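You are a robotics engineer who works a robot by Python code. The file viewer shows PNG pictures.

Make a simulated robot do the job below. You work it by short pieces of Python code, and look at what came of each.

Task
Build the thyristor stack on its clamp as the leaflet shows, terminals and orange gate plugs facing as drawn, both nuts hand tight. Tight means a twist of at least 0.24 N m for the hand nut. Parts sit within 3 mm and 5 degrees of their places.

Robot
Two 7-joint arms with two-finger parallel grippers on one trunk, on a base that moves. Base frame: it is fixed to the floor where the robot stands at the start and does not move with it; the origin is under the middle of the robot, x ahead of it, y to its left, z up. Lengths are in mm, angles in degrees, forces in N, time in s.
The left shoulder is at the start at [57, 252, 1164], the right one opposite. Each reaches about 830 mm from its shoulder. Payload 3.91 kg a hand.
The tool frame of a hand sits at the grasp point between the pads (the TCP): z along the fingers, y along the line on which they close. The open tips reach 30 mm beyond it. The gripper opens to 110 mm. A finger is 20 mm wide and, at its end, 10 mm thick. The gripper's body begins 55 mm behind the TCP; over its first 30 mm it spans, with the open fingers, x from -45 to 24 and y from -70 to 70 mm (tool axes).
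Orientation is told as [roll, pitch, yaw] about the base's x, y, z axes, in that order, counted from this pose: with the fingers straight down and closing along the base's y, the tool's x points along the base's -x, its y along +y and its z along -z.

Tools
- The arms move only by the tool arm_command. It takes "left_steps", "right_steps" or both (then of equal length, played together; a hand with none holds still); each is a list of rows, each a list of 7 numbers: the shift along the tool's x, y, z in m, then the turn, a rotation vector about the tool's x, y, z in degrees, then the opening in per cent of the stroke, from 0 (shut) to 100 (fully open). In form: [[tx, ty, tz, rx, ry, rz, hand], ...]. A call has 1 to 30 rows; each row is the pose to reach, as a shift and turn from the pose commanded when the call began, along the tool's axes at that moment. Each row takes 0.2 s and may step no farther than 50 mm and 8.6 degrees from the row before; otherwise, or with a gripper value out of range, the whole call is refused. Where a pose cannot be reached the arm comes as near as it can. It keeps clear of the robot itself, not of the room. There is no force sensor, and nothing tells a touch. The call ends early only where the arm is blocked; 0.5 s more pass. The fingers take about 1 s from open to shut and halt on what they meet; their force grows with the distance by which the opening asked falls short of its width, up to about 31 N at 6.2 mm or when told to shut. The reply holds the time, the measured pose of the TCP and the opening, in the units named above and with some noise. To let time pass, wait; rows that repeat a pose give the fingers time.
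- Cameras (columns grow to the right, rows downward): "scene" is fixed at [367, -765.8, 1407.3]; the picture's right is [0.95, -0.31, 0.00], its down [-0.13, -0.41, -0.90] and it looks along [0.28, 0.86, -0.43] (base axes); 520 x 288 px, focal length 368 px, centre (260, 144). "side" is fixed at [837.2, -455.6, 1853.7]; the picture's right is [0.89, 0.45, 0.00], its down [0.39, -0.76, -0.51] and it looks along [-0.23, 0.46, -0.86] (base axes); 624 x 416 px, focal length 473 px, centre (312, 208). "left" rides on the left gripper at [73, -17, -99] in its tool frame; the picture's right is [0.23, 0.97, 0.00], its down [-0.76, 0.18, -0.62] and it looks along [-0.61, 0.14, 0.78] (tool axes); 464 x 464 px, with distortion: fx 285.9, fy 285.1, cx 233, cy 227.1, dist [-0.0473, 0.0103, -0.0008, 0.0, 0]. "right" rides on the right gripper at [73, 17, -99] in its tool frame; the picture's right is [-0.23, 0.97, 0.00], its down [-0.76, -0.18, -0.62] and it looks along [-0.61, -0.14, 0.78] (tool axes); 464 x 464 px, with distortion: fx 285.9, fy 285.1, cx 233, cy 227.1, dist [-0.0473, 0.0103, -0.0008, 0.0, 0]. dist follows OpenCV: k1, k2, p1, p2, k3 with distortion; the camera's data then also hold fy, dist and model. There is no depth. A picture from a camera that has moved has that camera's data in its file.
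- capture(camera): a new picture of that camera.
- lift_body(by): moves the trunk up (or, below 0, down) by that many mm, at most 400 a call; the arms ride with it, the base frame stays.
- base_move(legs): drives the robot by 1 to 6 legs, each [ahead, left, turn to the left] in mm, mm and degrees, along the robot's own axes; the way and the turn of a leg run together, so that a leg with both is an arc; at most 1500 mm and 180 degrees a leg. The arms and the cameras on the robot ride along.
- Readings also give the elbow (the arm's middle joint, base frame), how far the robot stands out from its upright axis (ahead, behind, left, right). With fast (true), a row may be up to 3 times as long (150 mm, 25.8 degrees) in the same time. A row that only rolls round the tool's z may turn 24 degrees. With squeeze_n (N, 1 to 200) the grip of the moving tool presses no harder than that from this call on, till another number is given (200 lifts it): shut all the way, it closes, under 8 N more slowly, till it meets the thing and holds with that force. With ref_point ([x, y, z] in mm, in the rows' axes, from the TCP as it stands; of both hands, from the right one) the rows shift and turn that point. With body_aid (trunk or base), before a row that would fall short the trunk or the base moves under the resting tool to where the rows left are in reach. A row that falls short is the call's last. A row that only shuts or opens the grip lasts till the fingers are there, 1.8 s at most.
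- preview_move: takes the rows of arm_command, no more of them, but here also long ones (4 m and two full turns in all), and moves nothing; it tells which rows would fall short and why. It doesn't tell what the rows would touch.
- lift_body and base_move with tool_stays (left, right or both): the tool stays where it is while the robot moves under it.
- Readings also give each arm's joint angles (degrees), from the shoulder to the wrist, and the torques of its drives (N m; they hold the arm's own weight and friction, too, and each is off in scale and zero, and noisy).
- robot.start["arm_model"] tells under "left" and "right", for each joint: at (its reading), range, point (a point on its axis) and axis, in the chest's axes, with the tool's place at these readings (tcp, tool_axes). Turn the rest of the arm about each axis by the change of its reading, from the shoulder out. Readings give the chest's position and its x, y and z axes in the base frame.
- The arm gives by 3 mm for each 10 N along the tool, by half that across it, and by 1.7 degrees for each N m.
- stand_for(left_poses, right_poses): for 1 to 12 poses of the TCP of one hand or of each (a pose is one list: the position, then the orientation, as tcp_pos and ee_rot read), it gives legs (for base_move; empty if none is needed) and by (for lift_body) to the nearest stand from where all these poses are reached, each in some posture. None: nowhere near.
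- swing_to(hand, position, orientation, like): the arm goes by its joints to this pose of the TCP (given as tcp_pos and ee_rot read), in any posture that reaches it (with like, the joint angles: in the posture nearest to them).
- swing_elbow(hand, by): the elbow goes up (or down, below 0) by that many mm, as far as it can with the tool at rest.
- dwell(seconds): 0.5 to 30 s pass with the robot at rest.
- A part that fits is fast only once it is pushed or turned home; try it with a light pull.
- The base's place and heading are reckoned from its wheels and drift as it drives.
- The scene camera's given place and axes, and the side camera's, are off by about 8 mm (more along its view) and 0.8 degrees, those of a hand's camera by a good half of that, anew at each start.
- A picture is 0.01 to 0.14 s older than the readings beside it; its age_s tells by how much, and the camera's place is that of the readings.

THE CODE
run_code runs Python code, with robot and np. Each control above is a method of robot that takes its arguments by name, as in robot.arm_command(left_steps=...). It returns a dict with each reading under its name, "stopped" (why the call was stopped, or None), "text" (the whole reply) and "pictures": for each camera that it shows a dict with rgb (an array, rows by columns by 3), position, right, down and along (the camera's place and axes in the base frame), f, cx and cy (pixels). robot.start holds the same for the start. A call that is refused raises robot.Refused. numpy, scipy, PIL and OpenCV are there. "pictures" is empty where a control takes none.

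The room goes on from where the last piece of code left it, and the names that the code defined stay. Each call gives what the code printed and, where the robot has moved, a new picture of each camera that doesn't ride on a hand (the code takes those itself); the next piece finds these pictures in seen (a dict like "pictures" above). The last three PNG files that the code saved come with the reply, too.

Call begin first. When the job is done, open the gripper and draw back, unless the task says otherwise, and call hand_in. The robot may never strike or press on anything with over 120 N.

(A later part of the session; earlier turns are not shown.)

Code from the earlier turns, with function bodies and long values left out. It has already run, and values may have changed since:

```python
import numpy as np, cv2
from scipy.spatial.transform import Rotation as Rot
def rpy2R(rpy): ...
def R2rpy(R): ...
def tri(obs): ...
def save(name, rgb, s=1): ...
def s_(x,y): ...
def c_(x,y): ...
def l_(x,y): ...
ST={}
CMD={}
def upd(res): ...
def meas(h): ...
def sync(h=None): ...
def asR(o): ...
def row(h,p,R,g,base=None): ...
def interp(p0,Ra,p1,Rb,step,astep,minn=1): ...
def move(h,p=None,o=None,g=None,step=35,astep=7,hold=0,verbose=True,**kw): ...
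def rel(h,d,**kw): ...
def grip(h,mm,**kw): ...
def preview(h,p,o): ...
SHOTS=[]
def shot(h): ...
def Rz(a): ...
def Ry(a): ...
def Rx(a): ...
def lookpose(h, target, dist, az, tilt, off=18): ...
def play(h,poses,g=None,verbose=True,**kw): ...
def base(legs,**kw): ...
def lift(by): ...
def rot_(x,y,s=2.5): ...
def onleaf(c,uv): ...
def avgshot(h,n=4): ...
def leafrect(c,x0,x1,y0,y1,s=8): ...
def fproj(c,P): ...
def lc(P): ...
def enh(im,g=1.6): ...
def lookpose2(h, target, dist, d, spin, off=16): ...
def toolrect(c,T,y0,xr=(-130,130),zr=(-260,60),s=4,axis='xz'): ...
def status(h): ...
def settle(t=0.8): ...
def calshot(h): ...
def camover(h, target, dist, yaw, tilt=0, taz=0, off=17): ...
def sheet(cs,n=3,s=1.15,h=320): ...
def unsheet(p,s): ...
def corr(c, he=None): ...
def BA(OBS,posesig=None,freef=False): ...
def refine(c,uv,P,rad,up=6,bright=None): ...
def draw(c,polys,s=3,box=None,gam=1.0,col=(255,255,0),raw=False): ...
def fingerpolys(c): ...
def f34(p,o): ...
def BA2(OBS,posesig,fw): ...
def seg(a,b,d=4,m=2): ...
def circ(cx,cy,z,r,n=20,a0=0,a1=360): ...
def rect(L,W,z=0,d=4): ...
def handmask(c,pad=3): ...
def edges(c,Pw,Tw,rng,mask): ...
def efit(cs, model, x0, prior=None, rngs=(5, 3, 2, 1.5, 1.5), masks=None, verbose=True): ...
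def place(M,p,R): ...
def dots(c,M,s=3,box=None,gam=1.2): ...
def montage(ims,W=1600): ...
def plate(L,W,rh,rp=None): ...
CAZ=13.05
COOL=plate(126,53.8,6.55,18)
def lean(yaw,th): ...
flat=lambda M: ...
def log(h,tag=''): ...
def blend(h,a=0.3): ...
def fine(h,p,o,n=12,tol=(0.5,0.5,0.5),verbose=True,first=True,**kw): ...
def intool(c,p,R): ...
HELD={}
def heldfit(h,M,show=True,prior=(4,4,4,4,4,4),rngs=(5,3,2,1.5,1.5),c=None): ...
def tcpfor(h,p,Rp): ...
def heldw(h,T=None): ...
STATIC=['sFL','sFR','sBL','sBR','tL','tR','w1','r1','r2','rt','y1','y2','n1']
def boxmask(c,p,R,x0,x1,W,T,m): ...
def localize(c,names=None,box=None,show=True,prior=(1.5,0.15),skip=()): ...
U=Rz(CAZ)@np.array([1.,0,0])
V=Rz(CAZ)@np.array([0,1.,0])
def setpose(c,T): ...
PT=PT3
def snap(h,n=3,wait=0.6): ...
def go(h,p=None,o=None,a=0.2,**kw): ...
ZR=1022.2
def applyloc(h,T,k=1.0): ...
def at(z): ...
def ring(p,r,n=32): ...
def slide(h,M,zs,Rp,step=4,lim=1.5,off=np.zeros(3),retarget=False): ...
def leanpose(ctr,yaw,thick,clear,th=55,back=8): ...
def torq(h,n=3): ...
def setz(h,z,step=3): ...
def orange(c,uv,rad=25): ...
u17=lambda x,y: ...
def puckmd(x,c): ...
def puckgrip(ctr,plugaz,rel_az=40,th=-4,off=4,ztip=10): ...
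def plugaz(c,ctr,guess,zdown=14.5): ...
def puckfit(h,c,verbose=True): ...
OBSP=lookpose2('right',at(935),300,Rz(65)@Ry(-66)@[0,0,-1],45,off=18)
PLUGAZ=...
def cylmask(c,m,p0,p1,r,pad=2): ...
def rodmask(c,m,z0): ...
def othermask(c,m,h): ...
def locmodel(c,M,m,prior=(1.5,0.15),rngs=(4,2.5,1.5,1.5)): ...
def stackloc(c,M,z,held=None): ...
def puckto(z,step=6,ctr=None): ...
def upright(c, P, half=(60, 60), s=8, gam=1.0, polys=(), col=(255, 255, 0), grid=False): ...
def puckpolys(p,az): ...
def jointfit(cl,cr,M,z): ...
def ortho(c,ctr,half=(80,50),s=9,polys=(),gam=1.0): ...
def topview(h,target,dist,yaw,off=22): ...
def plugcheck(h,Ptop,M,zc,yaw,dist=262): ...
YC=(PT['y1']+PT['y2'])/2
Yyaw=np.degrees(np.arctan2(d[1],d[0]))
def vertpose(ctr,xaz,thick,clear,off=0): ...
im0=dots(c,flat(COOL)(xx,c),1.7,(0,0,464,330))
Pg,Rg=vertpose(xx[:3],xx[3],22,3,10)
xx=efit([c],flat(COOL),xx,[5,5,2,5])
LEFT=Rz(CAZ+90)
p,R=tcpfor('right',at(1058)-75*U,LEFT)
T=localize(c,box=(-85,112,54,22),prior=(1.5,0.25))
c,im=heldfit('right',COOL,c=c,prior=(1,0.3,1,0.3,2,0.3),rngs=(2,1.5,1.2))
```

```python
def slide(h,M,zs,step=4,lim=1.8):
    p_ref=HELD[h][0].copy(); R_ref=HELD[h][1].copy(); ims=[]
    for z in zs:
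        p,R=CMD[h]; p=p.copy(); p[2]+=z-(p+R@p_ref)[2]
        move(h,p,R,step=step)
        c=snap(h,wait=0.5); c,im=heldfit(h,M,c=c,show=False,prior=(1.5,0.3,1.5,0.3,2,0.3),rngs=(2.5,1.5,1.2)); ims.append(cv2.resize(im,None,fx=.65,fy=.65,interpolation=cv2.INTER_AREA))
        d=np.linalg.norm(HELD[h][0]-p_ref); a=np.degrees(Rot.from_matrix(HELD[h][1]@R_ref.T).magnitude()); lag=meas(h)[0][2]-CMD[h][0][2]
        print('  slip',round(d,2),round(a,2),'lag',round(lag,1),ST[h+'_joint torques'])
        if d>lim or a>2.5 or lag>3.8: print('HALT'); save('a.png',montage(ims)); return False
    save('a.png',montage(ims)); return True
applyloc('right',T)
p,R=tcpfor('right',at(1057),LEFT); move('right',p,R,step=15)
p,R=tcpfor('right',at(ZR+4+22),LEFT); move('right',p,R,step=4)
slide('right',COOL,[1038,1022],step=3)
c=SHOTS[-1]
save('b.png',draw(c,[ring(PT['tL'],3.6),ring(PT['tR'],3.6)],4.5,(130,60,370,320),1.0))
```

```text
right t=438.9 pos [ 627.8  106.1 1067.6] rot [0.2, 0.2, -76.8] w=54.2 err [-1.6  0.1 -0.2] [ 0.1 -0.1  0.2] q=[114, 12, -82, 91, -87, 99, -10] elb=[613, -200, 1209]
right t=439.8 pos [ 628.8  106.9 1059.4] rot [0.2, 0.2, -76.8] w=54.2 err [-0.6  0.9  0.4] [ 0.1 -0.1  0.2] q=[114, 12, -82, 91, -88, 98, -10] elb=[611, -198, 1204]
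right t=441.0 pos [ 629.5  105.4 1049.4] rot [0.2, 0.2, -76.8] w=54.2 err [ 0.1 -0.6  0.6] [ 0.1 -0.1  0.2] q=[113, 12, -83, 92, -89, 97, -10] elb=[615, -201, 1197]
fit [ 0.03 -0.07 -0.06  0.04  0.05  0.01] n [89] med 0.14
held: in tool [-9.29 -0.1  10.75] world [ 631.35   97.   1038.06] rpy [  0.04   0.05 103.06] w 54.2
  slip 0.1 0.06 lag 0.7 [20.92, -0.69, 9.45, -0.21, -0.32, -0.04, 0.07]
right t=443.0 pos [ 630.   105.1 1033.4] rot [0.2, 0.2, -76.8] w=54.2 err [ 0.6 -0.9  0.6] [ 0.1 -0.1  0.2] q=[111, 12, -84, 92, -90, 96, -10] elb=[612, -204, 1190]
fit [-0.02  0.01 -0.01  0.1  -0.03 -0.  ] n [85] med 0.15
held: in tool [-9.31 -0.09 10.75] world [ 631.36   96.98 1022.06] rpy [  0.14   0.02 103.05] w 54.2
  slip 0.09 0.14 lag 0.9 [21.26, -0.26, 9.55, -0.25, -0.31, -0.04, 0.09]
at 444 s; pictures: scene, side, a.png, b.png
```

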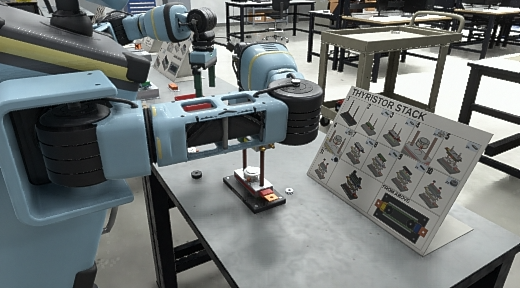

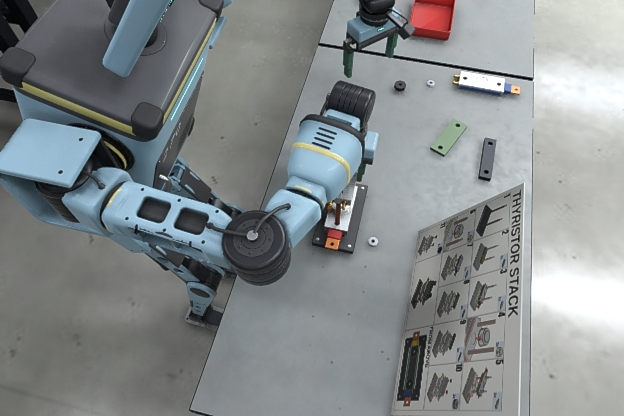

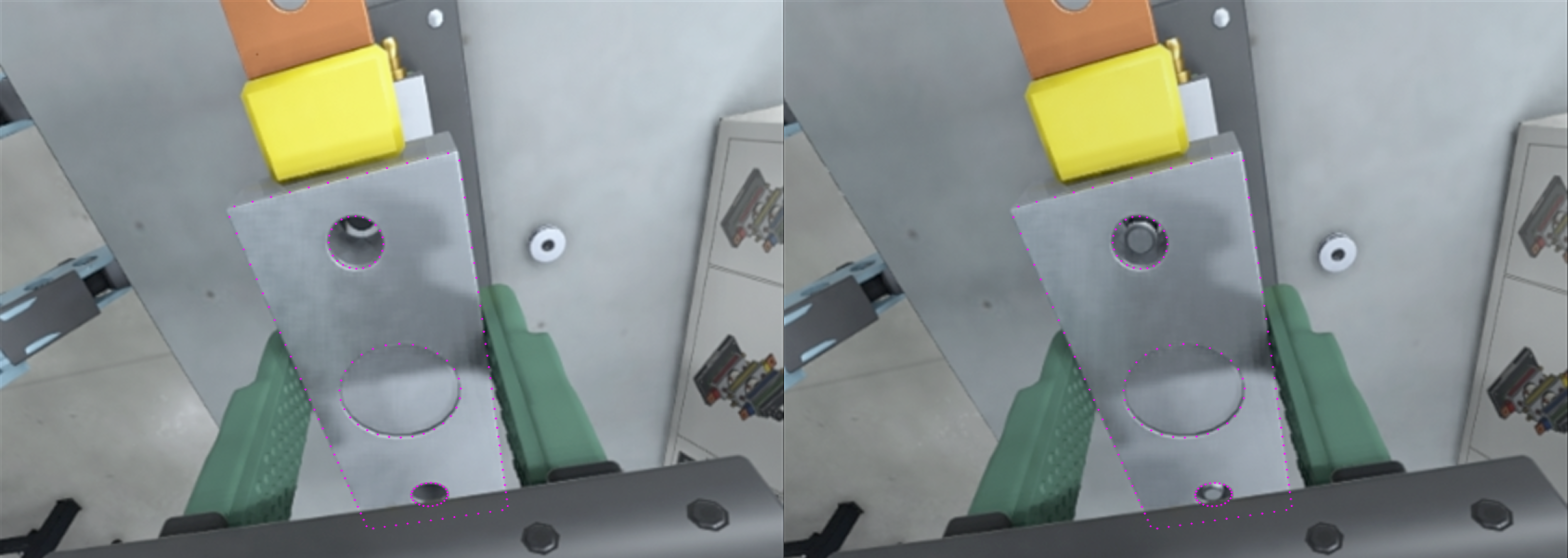

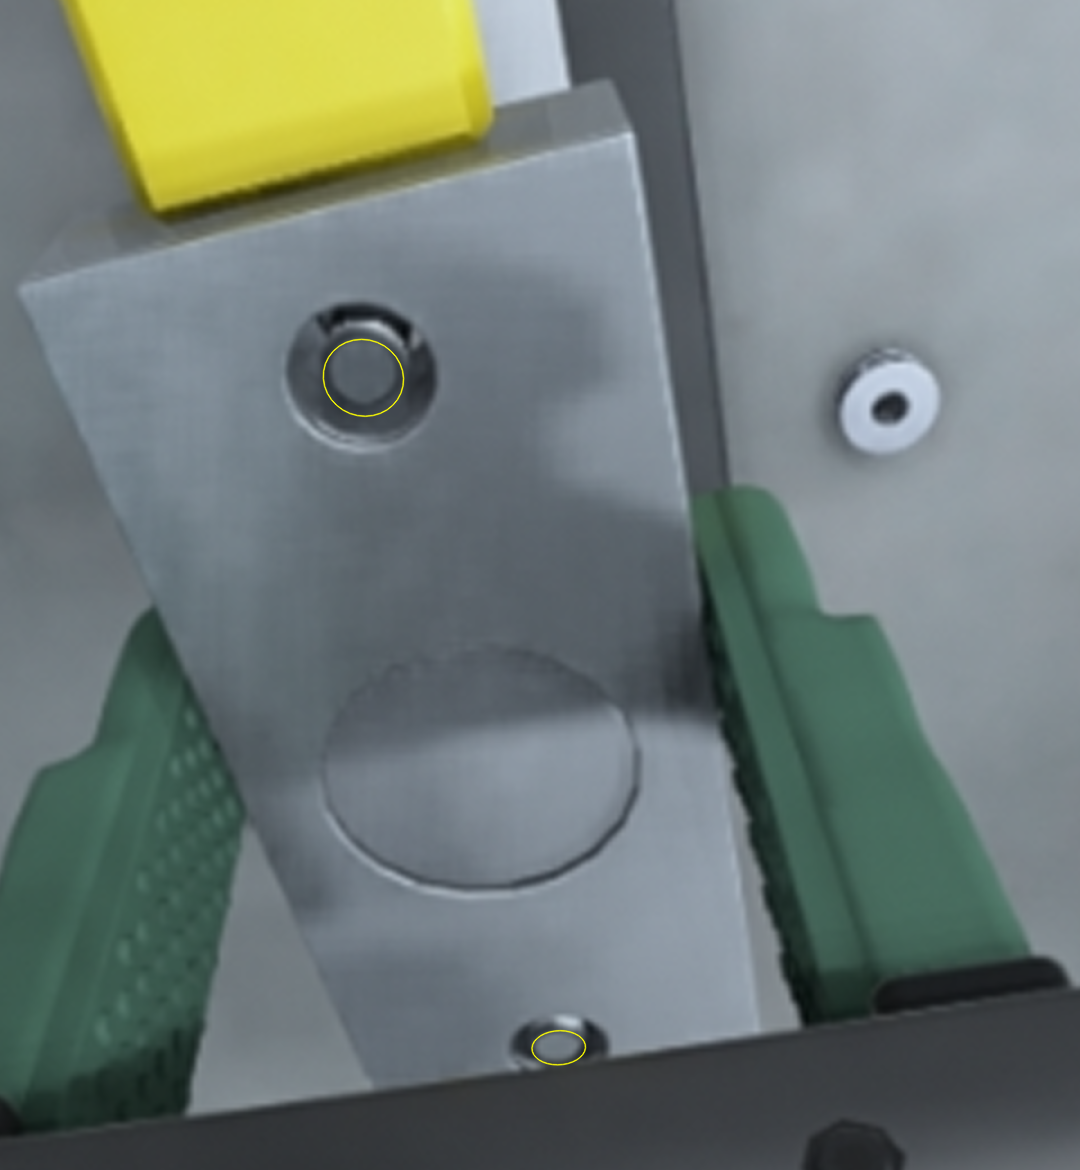

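```python
rel('right',0.4*V,verbose=False)
ok=slide('right',COOL,[1005,965,950,938],step=3.5)
```

```text
right t=445.1 pos [ 626.8  104.4 1015.6] rot [0.2, 0.1, -76.9] w=54.2 err [-2.5 -2.  -0.2] [-0.  -0.1  0.1] q=[110, 12, -85, 92, -92, 95, -10] elb=[612, -203, 1177]
fit [ 0.04 -0.    0.06 -0.01 -0.01  0.03] n [86] med 0.14
held: in tool [-9.26 -0.09 10.81] world [ 631.26   97.41 1004.94] rpy [  0.12   0.01 103.08] w 54.2
  slip 0.07 0.03 lag -0.2 [20.83, -1.53, 9.75, 0.46, -0.06, -0.37, 0.06]
right t=448.3 pos [627.6 105.9 974.2] rot [0.2, 0.1, -76.9] w=54.2 err [-1.7 -0.5 -1.6] [-0.  -0.1  0.1] q=[106, 12, -88, 92, -95, 91, -10] elb=[609, -202, 1158]
fit [-0.01  0.02 -0.04  0.09  0.03  0.  ] n [74] med 0.16
held: in tool [-9.27 -0.07 10.76] world [631.29  97.41 964.99] rpy [  0.21   0.04 103.09] w 54.2
  slip 0.04 0.08 lag -1.5 [20.94, -1.67, 9.86, 0.47, -0.21, -0.36, 0.04]
right t=450.2 pos [629.4 106.5 958.5] rot [0.2, 0.2, -76.8] w=54.2 err [ 0.1  0.1 -2.3] [ 0.1 -0.1  0.2] q=[105, 12, -88, 92, -96, 90, -11] elb=[612, -204, 1151]
fit [ 0.01  0.   -0.01  0.19 -0.   -0.02] n [68] med 0.1
held: in tool [-9.26 -0.06 10.75] world [631.29  97.42 950.  ] rpy [  0.4    0.04 103.07] w 54.2
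  slip 0.05 0.26 lag -2.3 [20.87, -1.18, 9.58, 0.65, -0.3, -0.06, 0.08]
right t=451.8 pos [628.3 105.2 947.1] rot [0.2, 0.2, -76.8] w=54.2 err [-1.  -1.2 -1.7] [ 0.1 -0.1  0.2] q=[104, 12, -89, 92, -97, 89, -11] elb=[611, -204, 1146]
fit [-0.01  0.01 -0.02  0.03  0.01  0.02] n [72] med 0.15
held: in tool [-9.27 -0.05 10.73] world [631.3   97.42 938.02] rpy [  0.43   0.05 103.09] w 54.2
  slip 0.05 0.29 lag -1.3 [21.21, -1.28, 9.56, 0.69, -0.33, -0.06, 0.08]
at 452 s; pictures: scene, side, a.png
```

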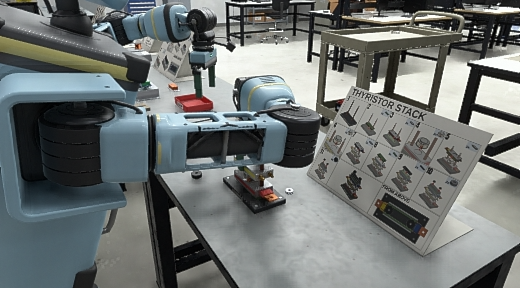

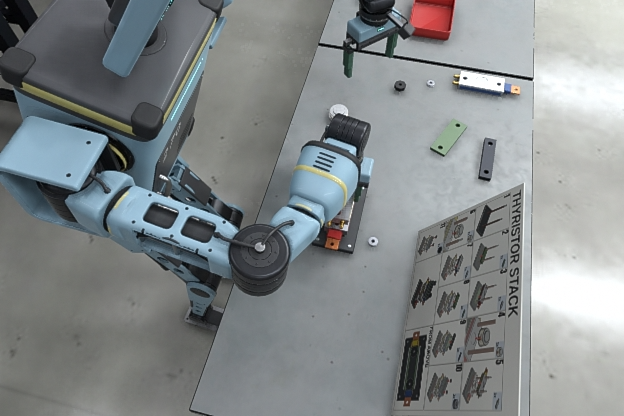

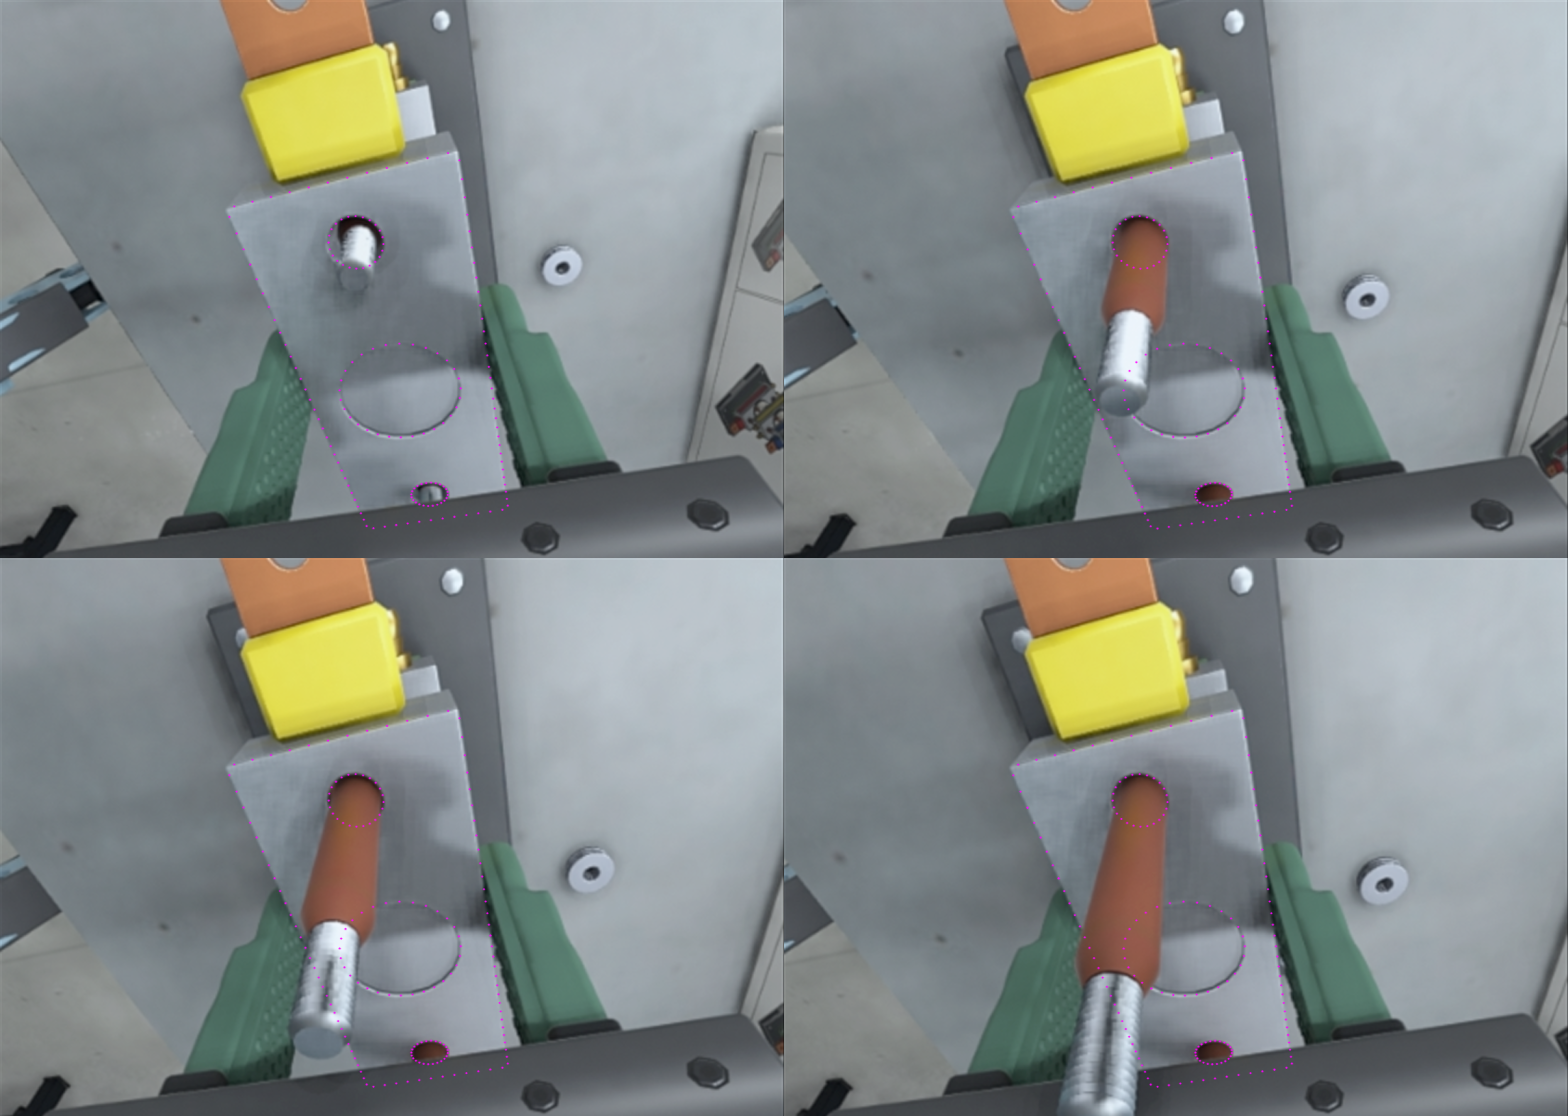

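```python
for z in(935.5,934,932.5,931.3):
    setz('right',z,1.5); t=torq('right',2); print(z,meas('right')[0]-CMD['right'][0],t)
p0,R=CMD['right']
for dd in(-1.2*U+1.0*V,-1.2*U-1.0*V,1.0*U-1.0*V,1.0*U+1.0*V,0*U):
    move('right',p0+dd,R,step=1.2,verbose=False); t=torq('right',1); print(meas('right')[0]-CMD['right'][0],t)
```

```text
935.5 [-0.26 -0.73 -0.86] [20.91 -1.06  9.52  0.82 -0.33 -0.04  0.08]
934 [-0.06 -0.93 -0.36] [21.1  -0.34  9.46  0.32 -0.68 -0.03 -0.02]
932.5 [-0.16 -1.03  0.74] [19.79 -1.39  8.68  0.59 -0.45 -0.16  0.  ]
931.3 [-0.76 -0.83  1.94] [18.27 -1.97  8.07  1.15  0.01 -0.21  0.12]
[ 0.83 -1.23  1.44] [17.1  -2.28  7.63  0.77  0.01 -0.62  0.1 ]
[0.28 0.42 1.44] [17.01 -1.09  6.95  0.95  0.05  0.28  0.05]
[-0.96  0.52  2.04] [19.29 -0.01  8.17  0.04 -0.83 -0.28  0.02]
[-0.51 -1.13  2.04] [19.12 -1.6   8.77  0.44 -0.71 -0.96 -0.02]
[ 0.14 -0.03  2.04] [17.48 -0.76  7.28  0.66 -0.3  -0.12  0.03]
at 464 s; pictures: scene, side
```

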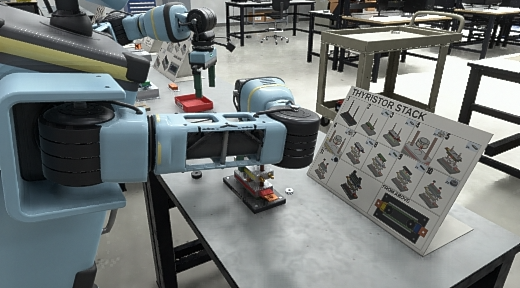

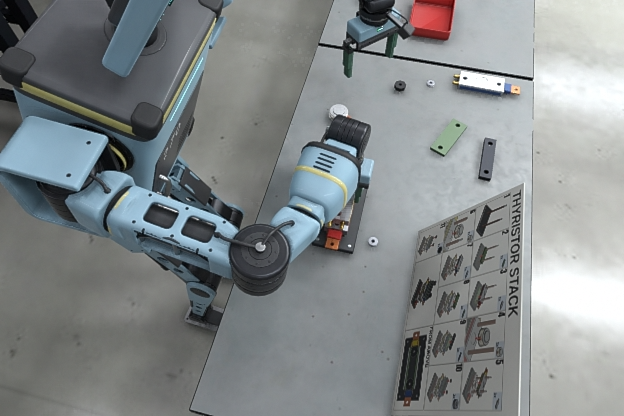

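```python
setz('right',932.5,1.5); grip('right',70)
rel('right',[0,0,40],step=5); rel('right',[0,0,110],step=15)
go('right',OBSP[0]+[20,-60,70],[0,0,-20],a=0.4,step=25,g=100)
OBSP=lookpose2('right',at(945),290,Rz(65)@Ry(-72)@[0,0,-1],45,off=18); r_=preview('right',*OBSP)
if 'every row' in r_['text']:
    go('right',OBSP[0]+[0,0,40],OBSP[1],a=0.4,step=20); go('right',*OBSP,a=0.4,step=15)
    cr=snap('right'); YM=place(COOL,at(933),LEFT)
    Tr=localize(cr,names=['sFL','sFR','w1','h1','sBR'],show=False); applyloc('right',Tr); setpose(cr,CMD['right'])
    def boxp(p,R,L,W,T): 
        q=np.array([[L/2,W/2,0],[-L/2,W/2,0],[-L/2,-W/2,0],[L/2,-W/2,0],[L/2,W/2,0]]); return [q@R.T+p,(q-[0,0,T])@R.T+p]
    save('a.png',upright(cr,at(915),(110,65),7,1.3,polys=boxp(at(933),LEFT,126,54,22)+boxp(at(886.5),LEFT,126,54,22)))
```

```text
right t=465.4 pos [628.9 106.5 942.9] rot [0.2, 0.1, -76.9] w=70.0 err [-0.4  0.1 -0.4] [-0.  -0.1  0.1] q=[104, 12, -89, 91, -98, 89, -11] elb=[610, -199, 1144]
right t=467.4 pos [629.7 105.4 982.8] rot [0.2, 0.1, -76.9] w=70.0 err [ 0.4 -1.  -0.5] [-0.  -0.1  0.1] q=[107, 13, -87, 92, -94, 92, -11] elb=[615, -204, 1164]
right t=469.4 pos [ 629.2  105.6 1093.4] rot [0.1, 0.1, -76.9] w=70.0 err [-0.1 -0.8  0.1] [-0.1 -0.   0.1] q=[116, 11, -80, 89, -86, 101, -11] elb=[612, -197, 1221]
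right t=471.6 pos [ 612.  -115.3 1105.5] rot [0.0, -0.1, -19.5] w=110.0 err [ 0.1  0.5 -0.2] [-0.  -0.1  0.5] q=[116, 49, -75, 121, -78, 104, -73] elb=[567, -412, 1214]
every row is in reach
right t=474.3 pos [ 593.6  -58.  1064.6] rot [46.3, -43.3, 22.8] w=110.0 err [ 1.8 -2.1 -1.2] [-0.1 -0.3  0.1] q=[89, 73, -70, 139, -93, 34, -146] elb=[470, -513, 1143]
right t=475.4 pos [ 591.8  -56.6 1025.9] rot [46.3, -43.2, 22.7] w=110.0 err [ 0.  -0.7  0.1] [-0.2 -0.2 -0. ] q=[84, 73, -73, 138, -99, 30, -147] elb=[466, -513, 1132]
loc [ 0.75  0.63  0.94 -0.1   0.23 -0.12] {'sFL': 0.2, 'sFR': 0.1, 'w1': 0.2, 'h1': 0.3, 'sBR': 0.6}
 rod tips seen shifted by [ 1.36  0.37 -0.02] [1.16 0.32 0.05]
at 476 s; pictures: scene, side, a.png
```

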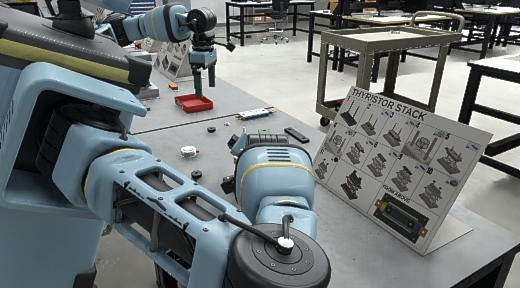

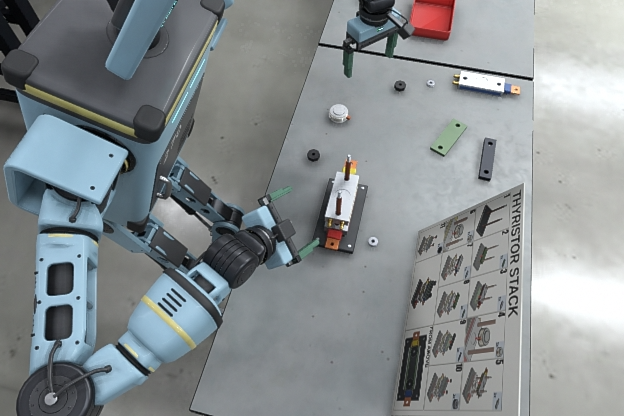

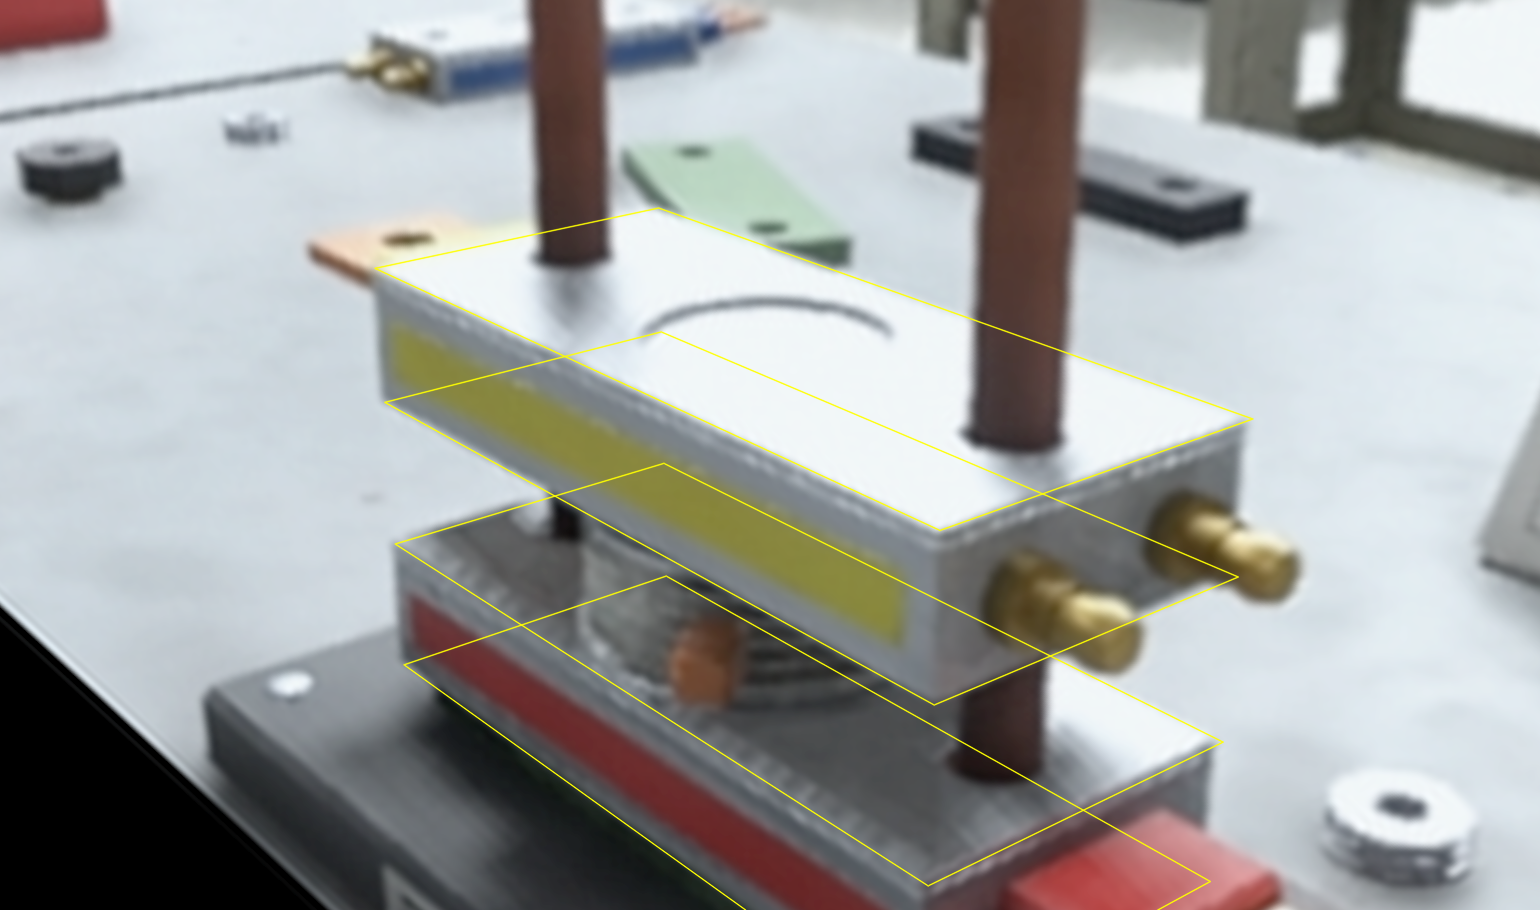

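```python
Pg,Rg=puckgrip([488.3,384.5],-3,th=0,off=0,ztip=9)
go('left',Pg+[0,0,120],Rg,g=80/1.1,a=0.4); go('left',Pg+[0,0,45],Rg,a=0.3,step=15)
c1=snap('left'); move('left',Pg+[0,0,24],Rg,step=8); c2=snap('left')
xx=efit([c1,c2],puckmd,np.r_[488.3,384.5,865,16.5,24.9,2.5],[3,3,1,.2,.2,0.2],rngs=(5,3,2,1.5,1.5))
PAc=xx[:3].copy(); pa=plugaz(c2,PAc,-3,12); plugaz(c1,PAc,-3,12)
save('a.png',montage([dots(c,puckmd(xx,c),4,(130,40,330,260)) for c in(c1,c2)]))
```

```text
left t=478.3 pos [489.3 383.6 997.3] rot [0.1, 0.3, -142.6] w=79.9 err [ 1.  -0.9 -0.1] [ 0.1 -0.3  0.4] q=[116, 67, -95, 125, -89, 88, 82] elb=[250, 575, 1196]
left t=479.6 pos [486.1 383.9 923.6] rot [0.0, 0.2, -142.8] w=79.9 err [-2.2 -0.6  1.2] [ 0.1 -0.2  0.2] q=[108, 67, -101, 124, -99, 80, 82] elb=[252, 575, 1172]
left t=481.2 pos [488.4 384.6 904.6] rot [0.0, 0.1, -143.5] w=79.9 err [0.1 0.1 3.2] [ 0.1 -0.1 -0.5] q=[106, 66, -102, 122, -101, 77, 81] elb=[253, 573, 1167]
fit [490.36 385.97 865.05  15.79  24.48   2.55] n [48, 28] med 0.19
plug az [1.56 7.53] res [ 1.47 -1.16 -1.34] area 392.5 401.6419397504069
plug az [-2.54 11.56] res [ 0.3  -0.2  -0.13] area 316.9375 301.2258811625652
at 482 s; pictures: scene, side, a.png
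```

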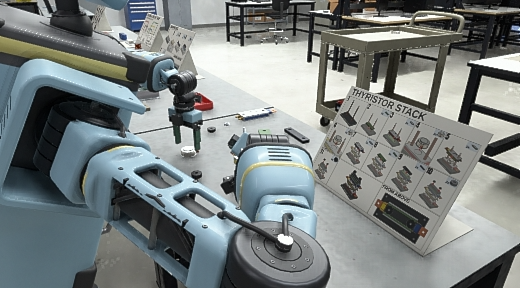

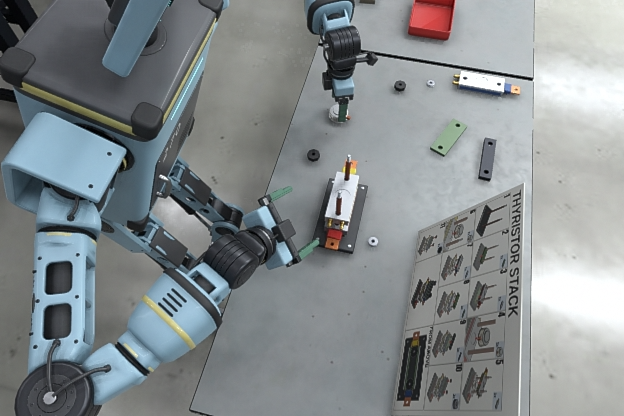

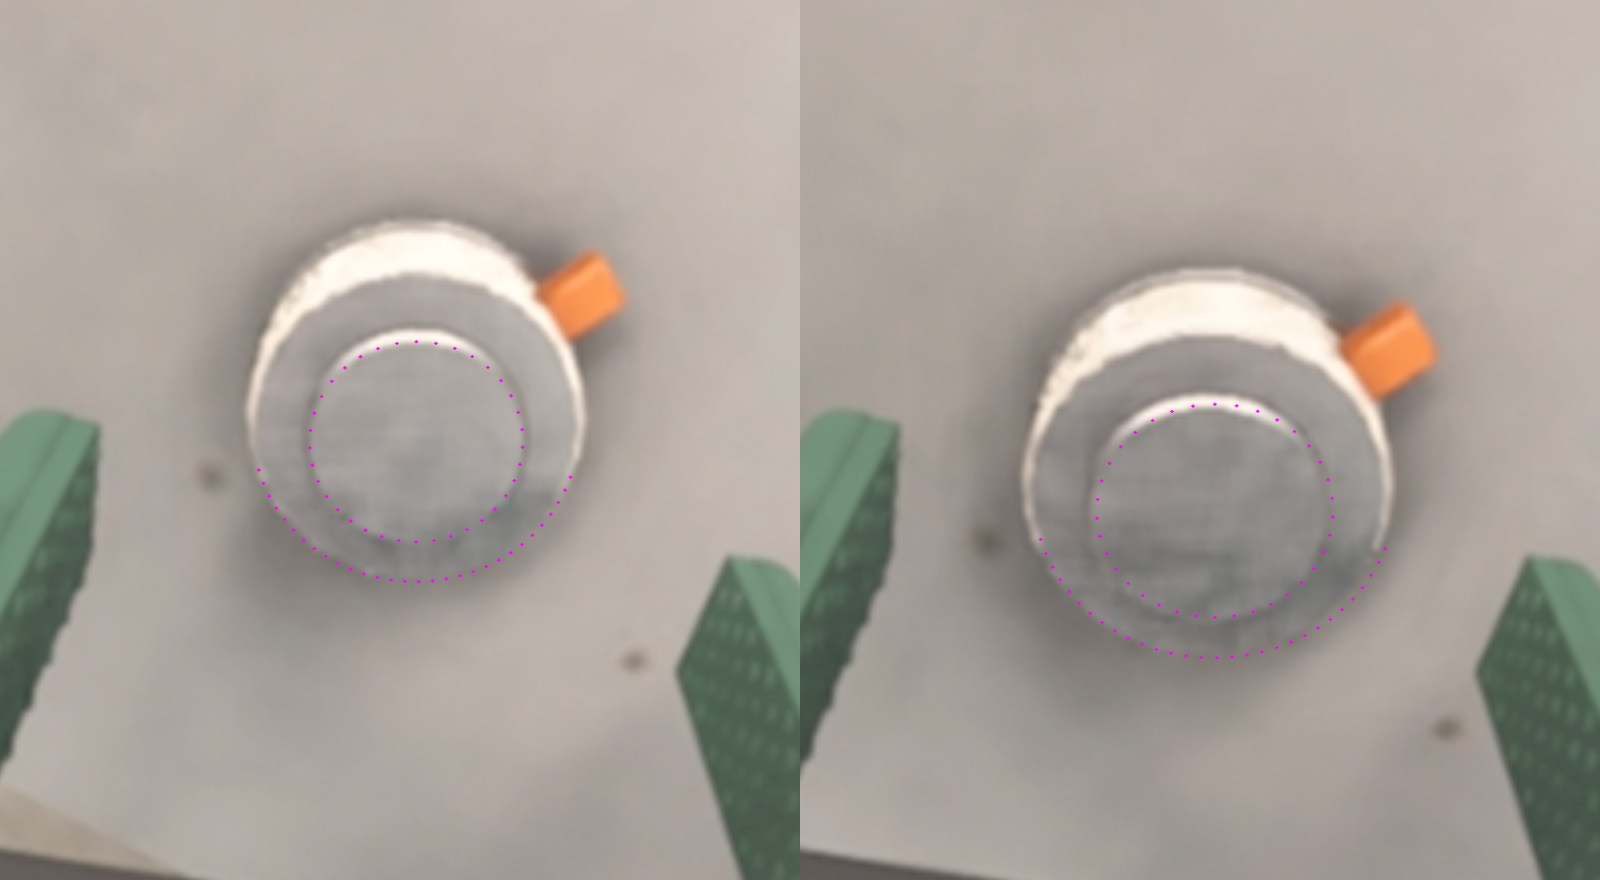

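```python
blend('left',0.4)
Pg,Rg=puckgrip(PAc+[0,0.5,0],-2.5,th=0,off=0,ztip=9); go('left',Pg+[0,0,8],Rg,step=6); move('left',Pg,Rg,step=3)
c3=snap('left'); grip('left',56); grip('left',0); c4=snap('left')
rel('left',[0,0,20],step=4); c5=snap('left')
HELD['left']=intool(c3,np.r_[PAc[:2],864.6],Rz(-2.5))
x_,az_=puckfit('left',c5); HELD['left']=intool(c5,x_,Rz(-2.5)); print(HELD['left'][0])
rel('left',[0,0,175],step=25)
go('left',[560,280,1075],[0,0,150],a=0.3)
p,R=tcpfor('left',at(1062),Rz(PLUGAZ)); print(p,R2rpy(R)); go('left',p,R,step=25,a=0.4)
cl=snap('left'); cr=snap('right',wait=0)
m=rodmask(cr,handmask(cr),933); xx=efit([cr],flat(COOL),np.r_[at(932.8),CAZ+90],[0.5,0.5,1,0.5],masks=[m],rngs=(3,2,1.5))
YELPOSE=xx; REC=xx[:3].copy(); YM=place(COOL,REC,Rz(xx[3]))
save('a.png',montage([draw(c5,puckpolys(x_,-2.5),3,(140,90,320,280)),draw(cl,[ring(REC,18),ring(PT['tR'],4)],1.7),dots(cr,YM,4)]))
```

```text
left t=482.7 pos [491.1 386.7 886.1] rot [-0.2, 0.0, -142.3] w=79.9 err [0.7 0.2 0.7] [0.2 0.1 0.2] q=[107, 65, -105, 121, -102, 75, 82] elb=[261, 572, 1163]
left t=483.7 pos [489.5 386.1 876. ] rot [-0.2, 0.0, -142.3] w=79.9 err [-0.9 -0.4 -1.4] [0.2 0.1 0.2] q=[106, 64, -105, 120, -103, 74, 82] elb=[262, 573, 1160]
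left t=485.1 pos [489.5 386.3 876.3] rot [-0.2, 0.0, -142.3] w=55.7 err [-0.9 -0.2 -1.1] [0.2 0.1 0.2] q=[106, 64, -105, 120, -103, 74, 82] elb=[262, 573, 1160]
left t=485.9 pos [489.3 386.4 876.3] rot [-0.2, 0.0, -142.3] w=50.4 err [-1.1 -0.1 -1.1] [0.2 0.1 0.2] q=[106, 64, -105, 120, -103, 74, 82] elb=[262, 573, 1160]
left t=487.9 pos [490.9 386.4 896.4] rot [-0.2, 0.0, -142.3] w=50.4 err [ 0.5 -0.1 -1. ] [0.2 0.1 0.2] q=[108, 65, -104, 122, -101, 76, 82] elb=[256, 572, 1164]
fit [489.68 386.32 885.18] n [48] med 0.14
plug az [-2.21 10.  ] res [ 0.74 -0.51 -0.75] area 502.5625 499.542087034788
[-0.64 -0.29 12.22]
left t=490.3 pos [ 489.8  387.7 1073.7] rot [-0.2, -0.1, -142.3] w=50.4 err [-0.6  1.2  1.3] [0.1 0.2 0.2] q=[124, 66, -91, 122, -80, 96, 81] elb=[246, 571, 1224]
left t=492.8 pos [ 560.5  280.  1072.4] rot [0.1, -0.1, 149.7] w=50.4 err [ 0.5  0.  -2.6] [-0.   0.1 -0.3] q=[121, 44, -89, 113, -80, 95, 25] elb=[362, 514, 1235]
[ 631.16   96.33 1074.22] [ 0.    0.   93.05]
left t=495.0 pos [ 633.2   95.8 1074.2] rot [0.2, 0.0, 93.1] w=50.4 err [ 2.  -0.5 -0. ] [-0.   0.2  0. ] q=[120, 11, -86, 89, -82, 95, -22] elb=[479, 361, 1232]
fit [631.    96.82 932.81 103.53] n [106] med 0.18
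at 496 s; pictures: scene, side, a.png
```

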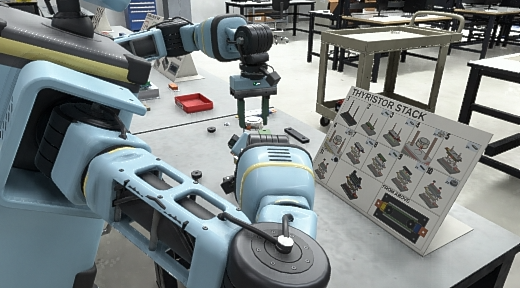

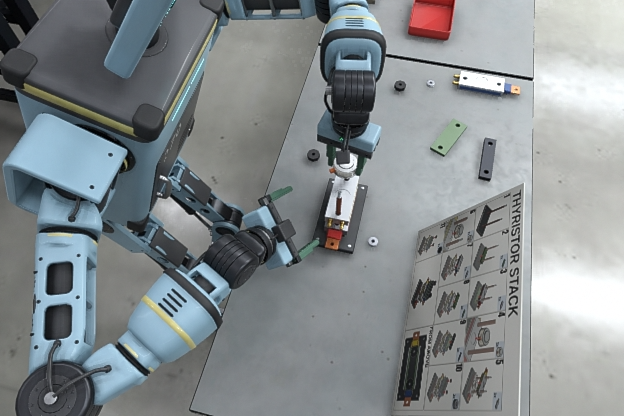

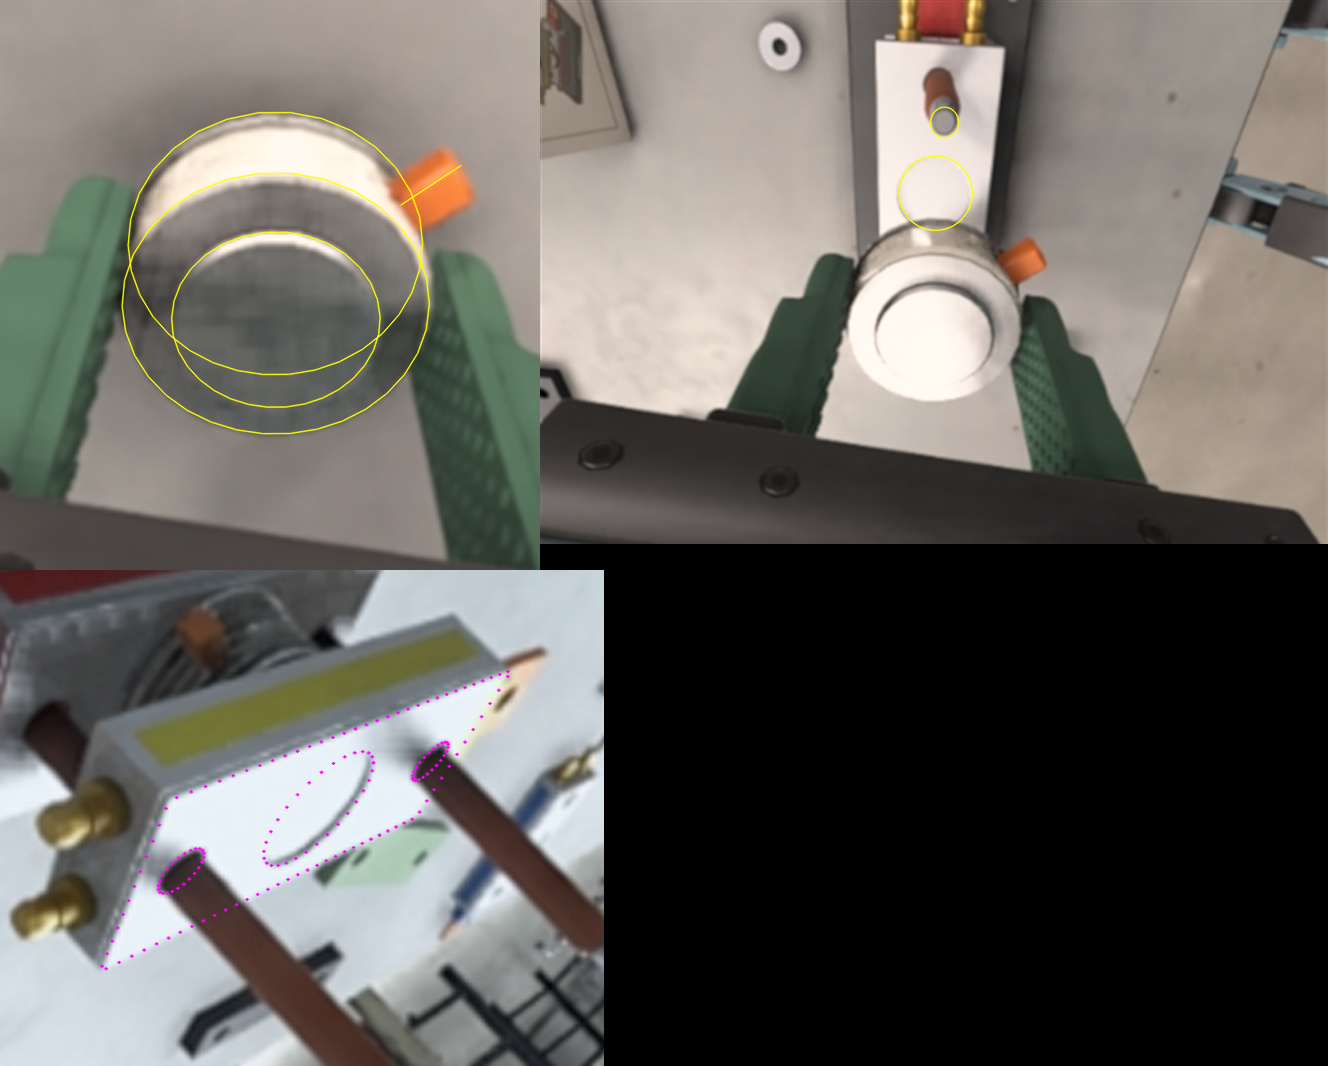

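```python
x_,az_=puckfit('left',cl); HELD['left']=(intool(cl,x_,np.eye(3))[0],HELD['left'][1]@Rz(-2.0)); print(HELD['left'][0])
puckto(1020,step=12); puckto(968,step=8)
cl=snap('left'); cr=snap('right',wait=0); Tr=stackloc(cr,YM,932.8,'left'); applyloc('right',Tr); setpose(cr,CMD['right'])
dx=jointfit(cl,cr,YM,932.8); p,R=CMD['left']; CMD['left']=(p+dx,R)
puckto(963,step=2); cl=snap('left'); cr=snap('right',wait=0); dx=jointfit(cl,cr,YM,932.8)
pp=heldw('left',CMD['left'])[0]+dx
save('b.png',np.hstack([upright(cr,pp-[0,0,15],(40,35),10),upright(cr,pp-[0,0,15],(40,35),10,polys=puckpolys(pp,PLUGAZ))]))
```

```text
fit [ 632.59   97.1  1062.05] n [42] med 0.17
plug az [-127.71   11.35] res [ 0.38 -0.25 -0.35] area 483.5625 487.5790705275722
[-0.95 -0.68 12.16]
left t=496.7 pos [ 629.9   95.9 1034.2] rot [-0.1, 0.1, 95.0] w=50.4 err [-0.5  0.1  2. ] [-0.1 -0.1 -0. ] q=[116, 11, -89, 91, -86, 92, -19] elb=[476, 367, 1213]
left t=498.5 pos [630.5  95.6 980.7] rot [-0.1, 0.1, 95.0] w=50.4 err [ 0.1 -0.2  0.5] [-0.1 -0.1 -0. ] q=[112, 11, -93, 91, -90, 87, -19] elb=[480, 366, 1187]
fit [ 0.06 -0.18  0.3  -0.08 -0.09  0.07] n [55] med 0.09
 centre seen shifted by [-0.09 -0.17  0.16]
fit [-0.65 -1.12  0.18] n [50, 44] med 0.18
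hand is off by U,V,Z -0.8893579064041766 -0.9466988690377037 0.1768017166726845
left t=500.2 pos [631.4  96.3 976.1] rot [-0.1, 0.1, 95.0] w=50.4 err [1.  0.5 0.9] [-0.1 -0.1 -0. ] q=[112, 12, -93, 91, -90, 86, -19] elb=[480, 366, 1184]
fit [ 0.07 -0.18  0.03] n [49, 45] med 0.16
hand is off by U,V,Z 0.03117532366992472 -0.19435578633879247 0.025951818562425462
at 501 s; pictures: scene, side, a.png, b.png
```

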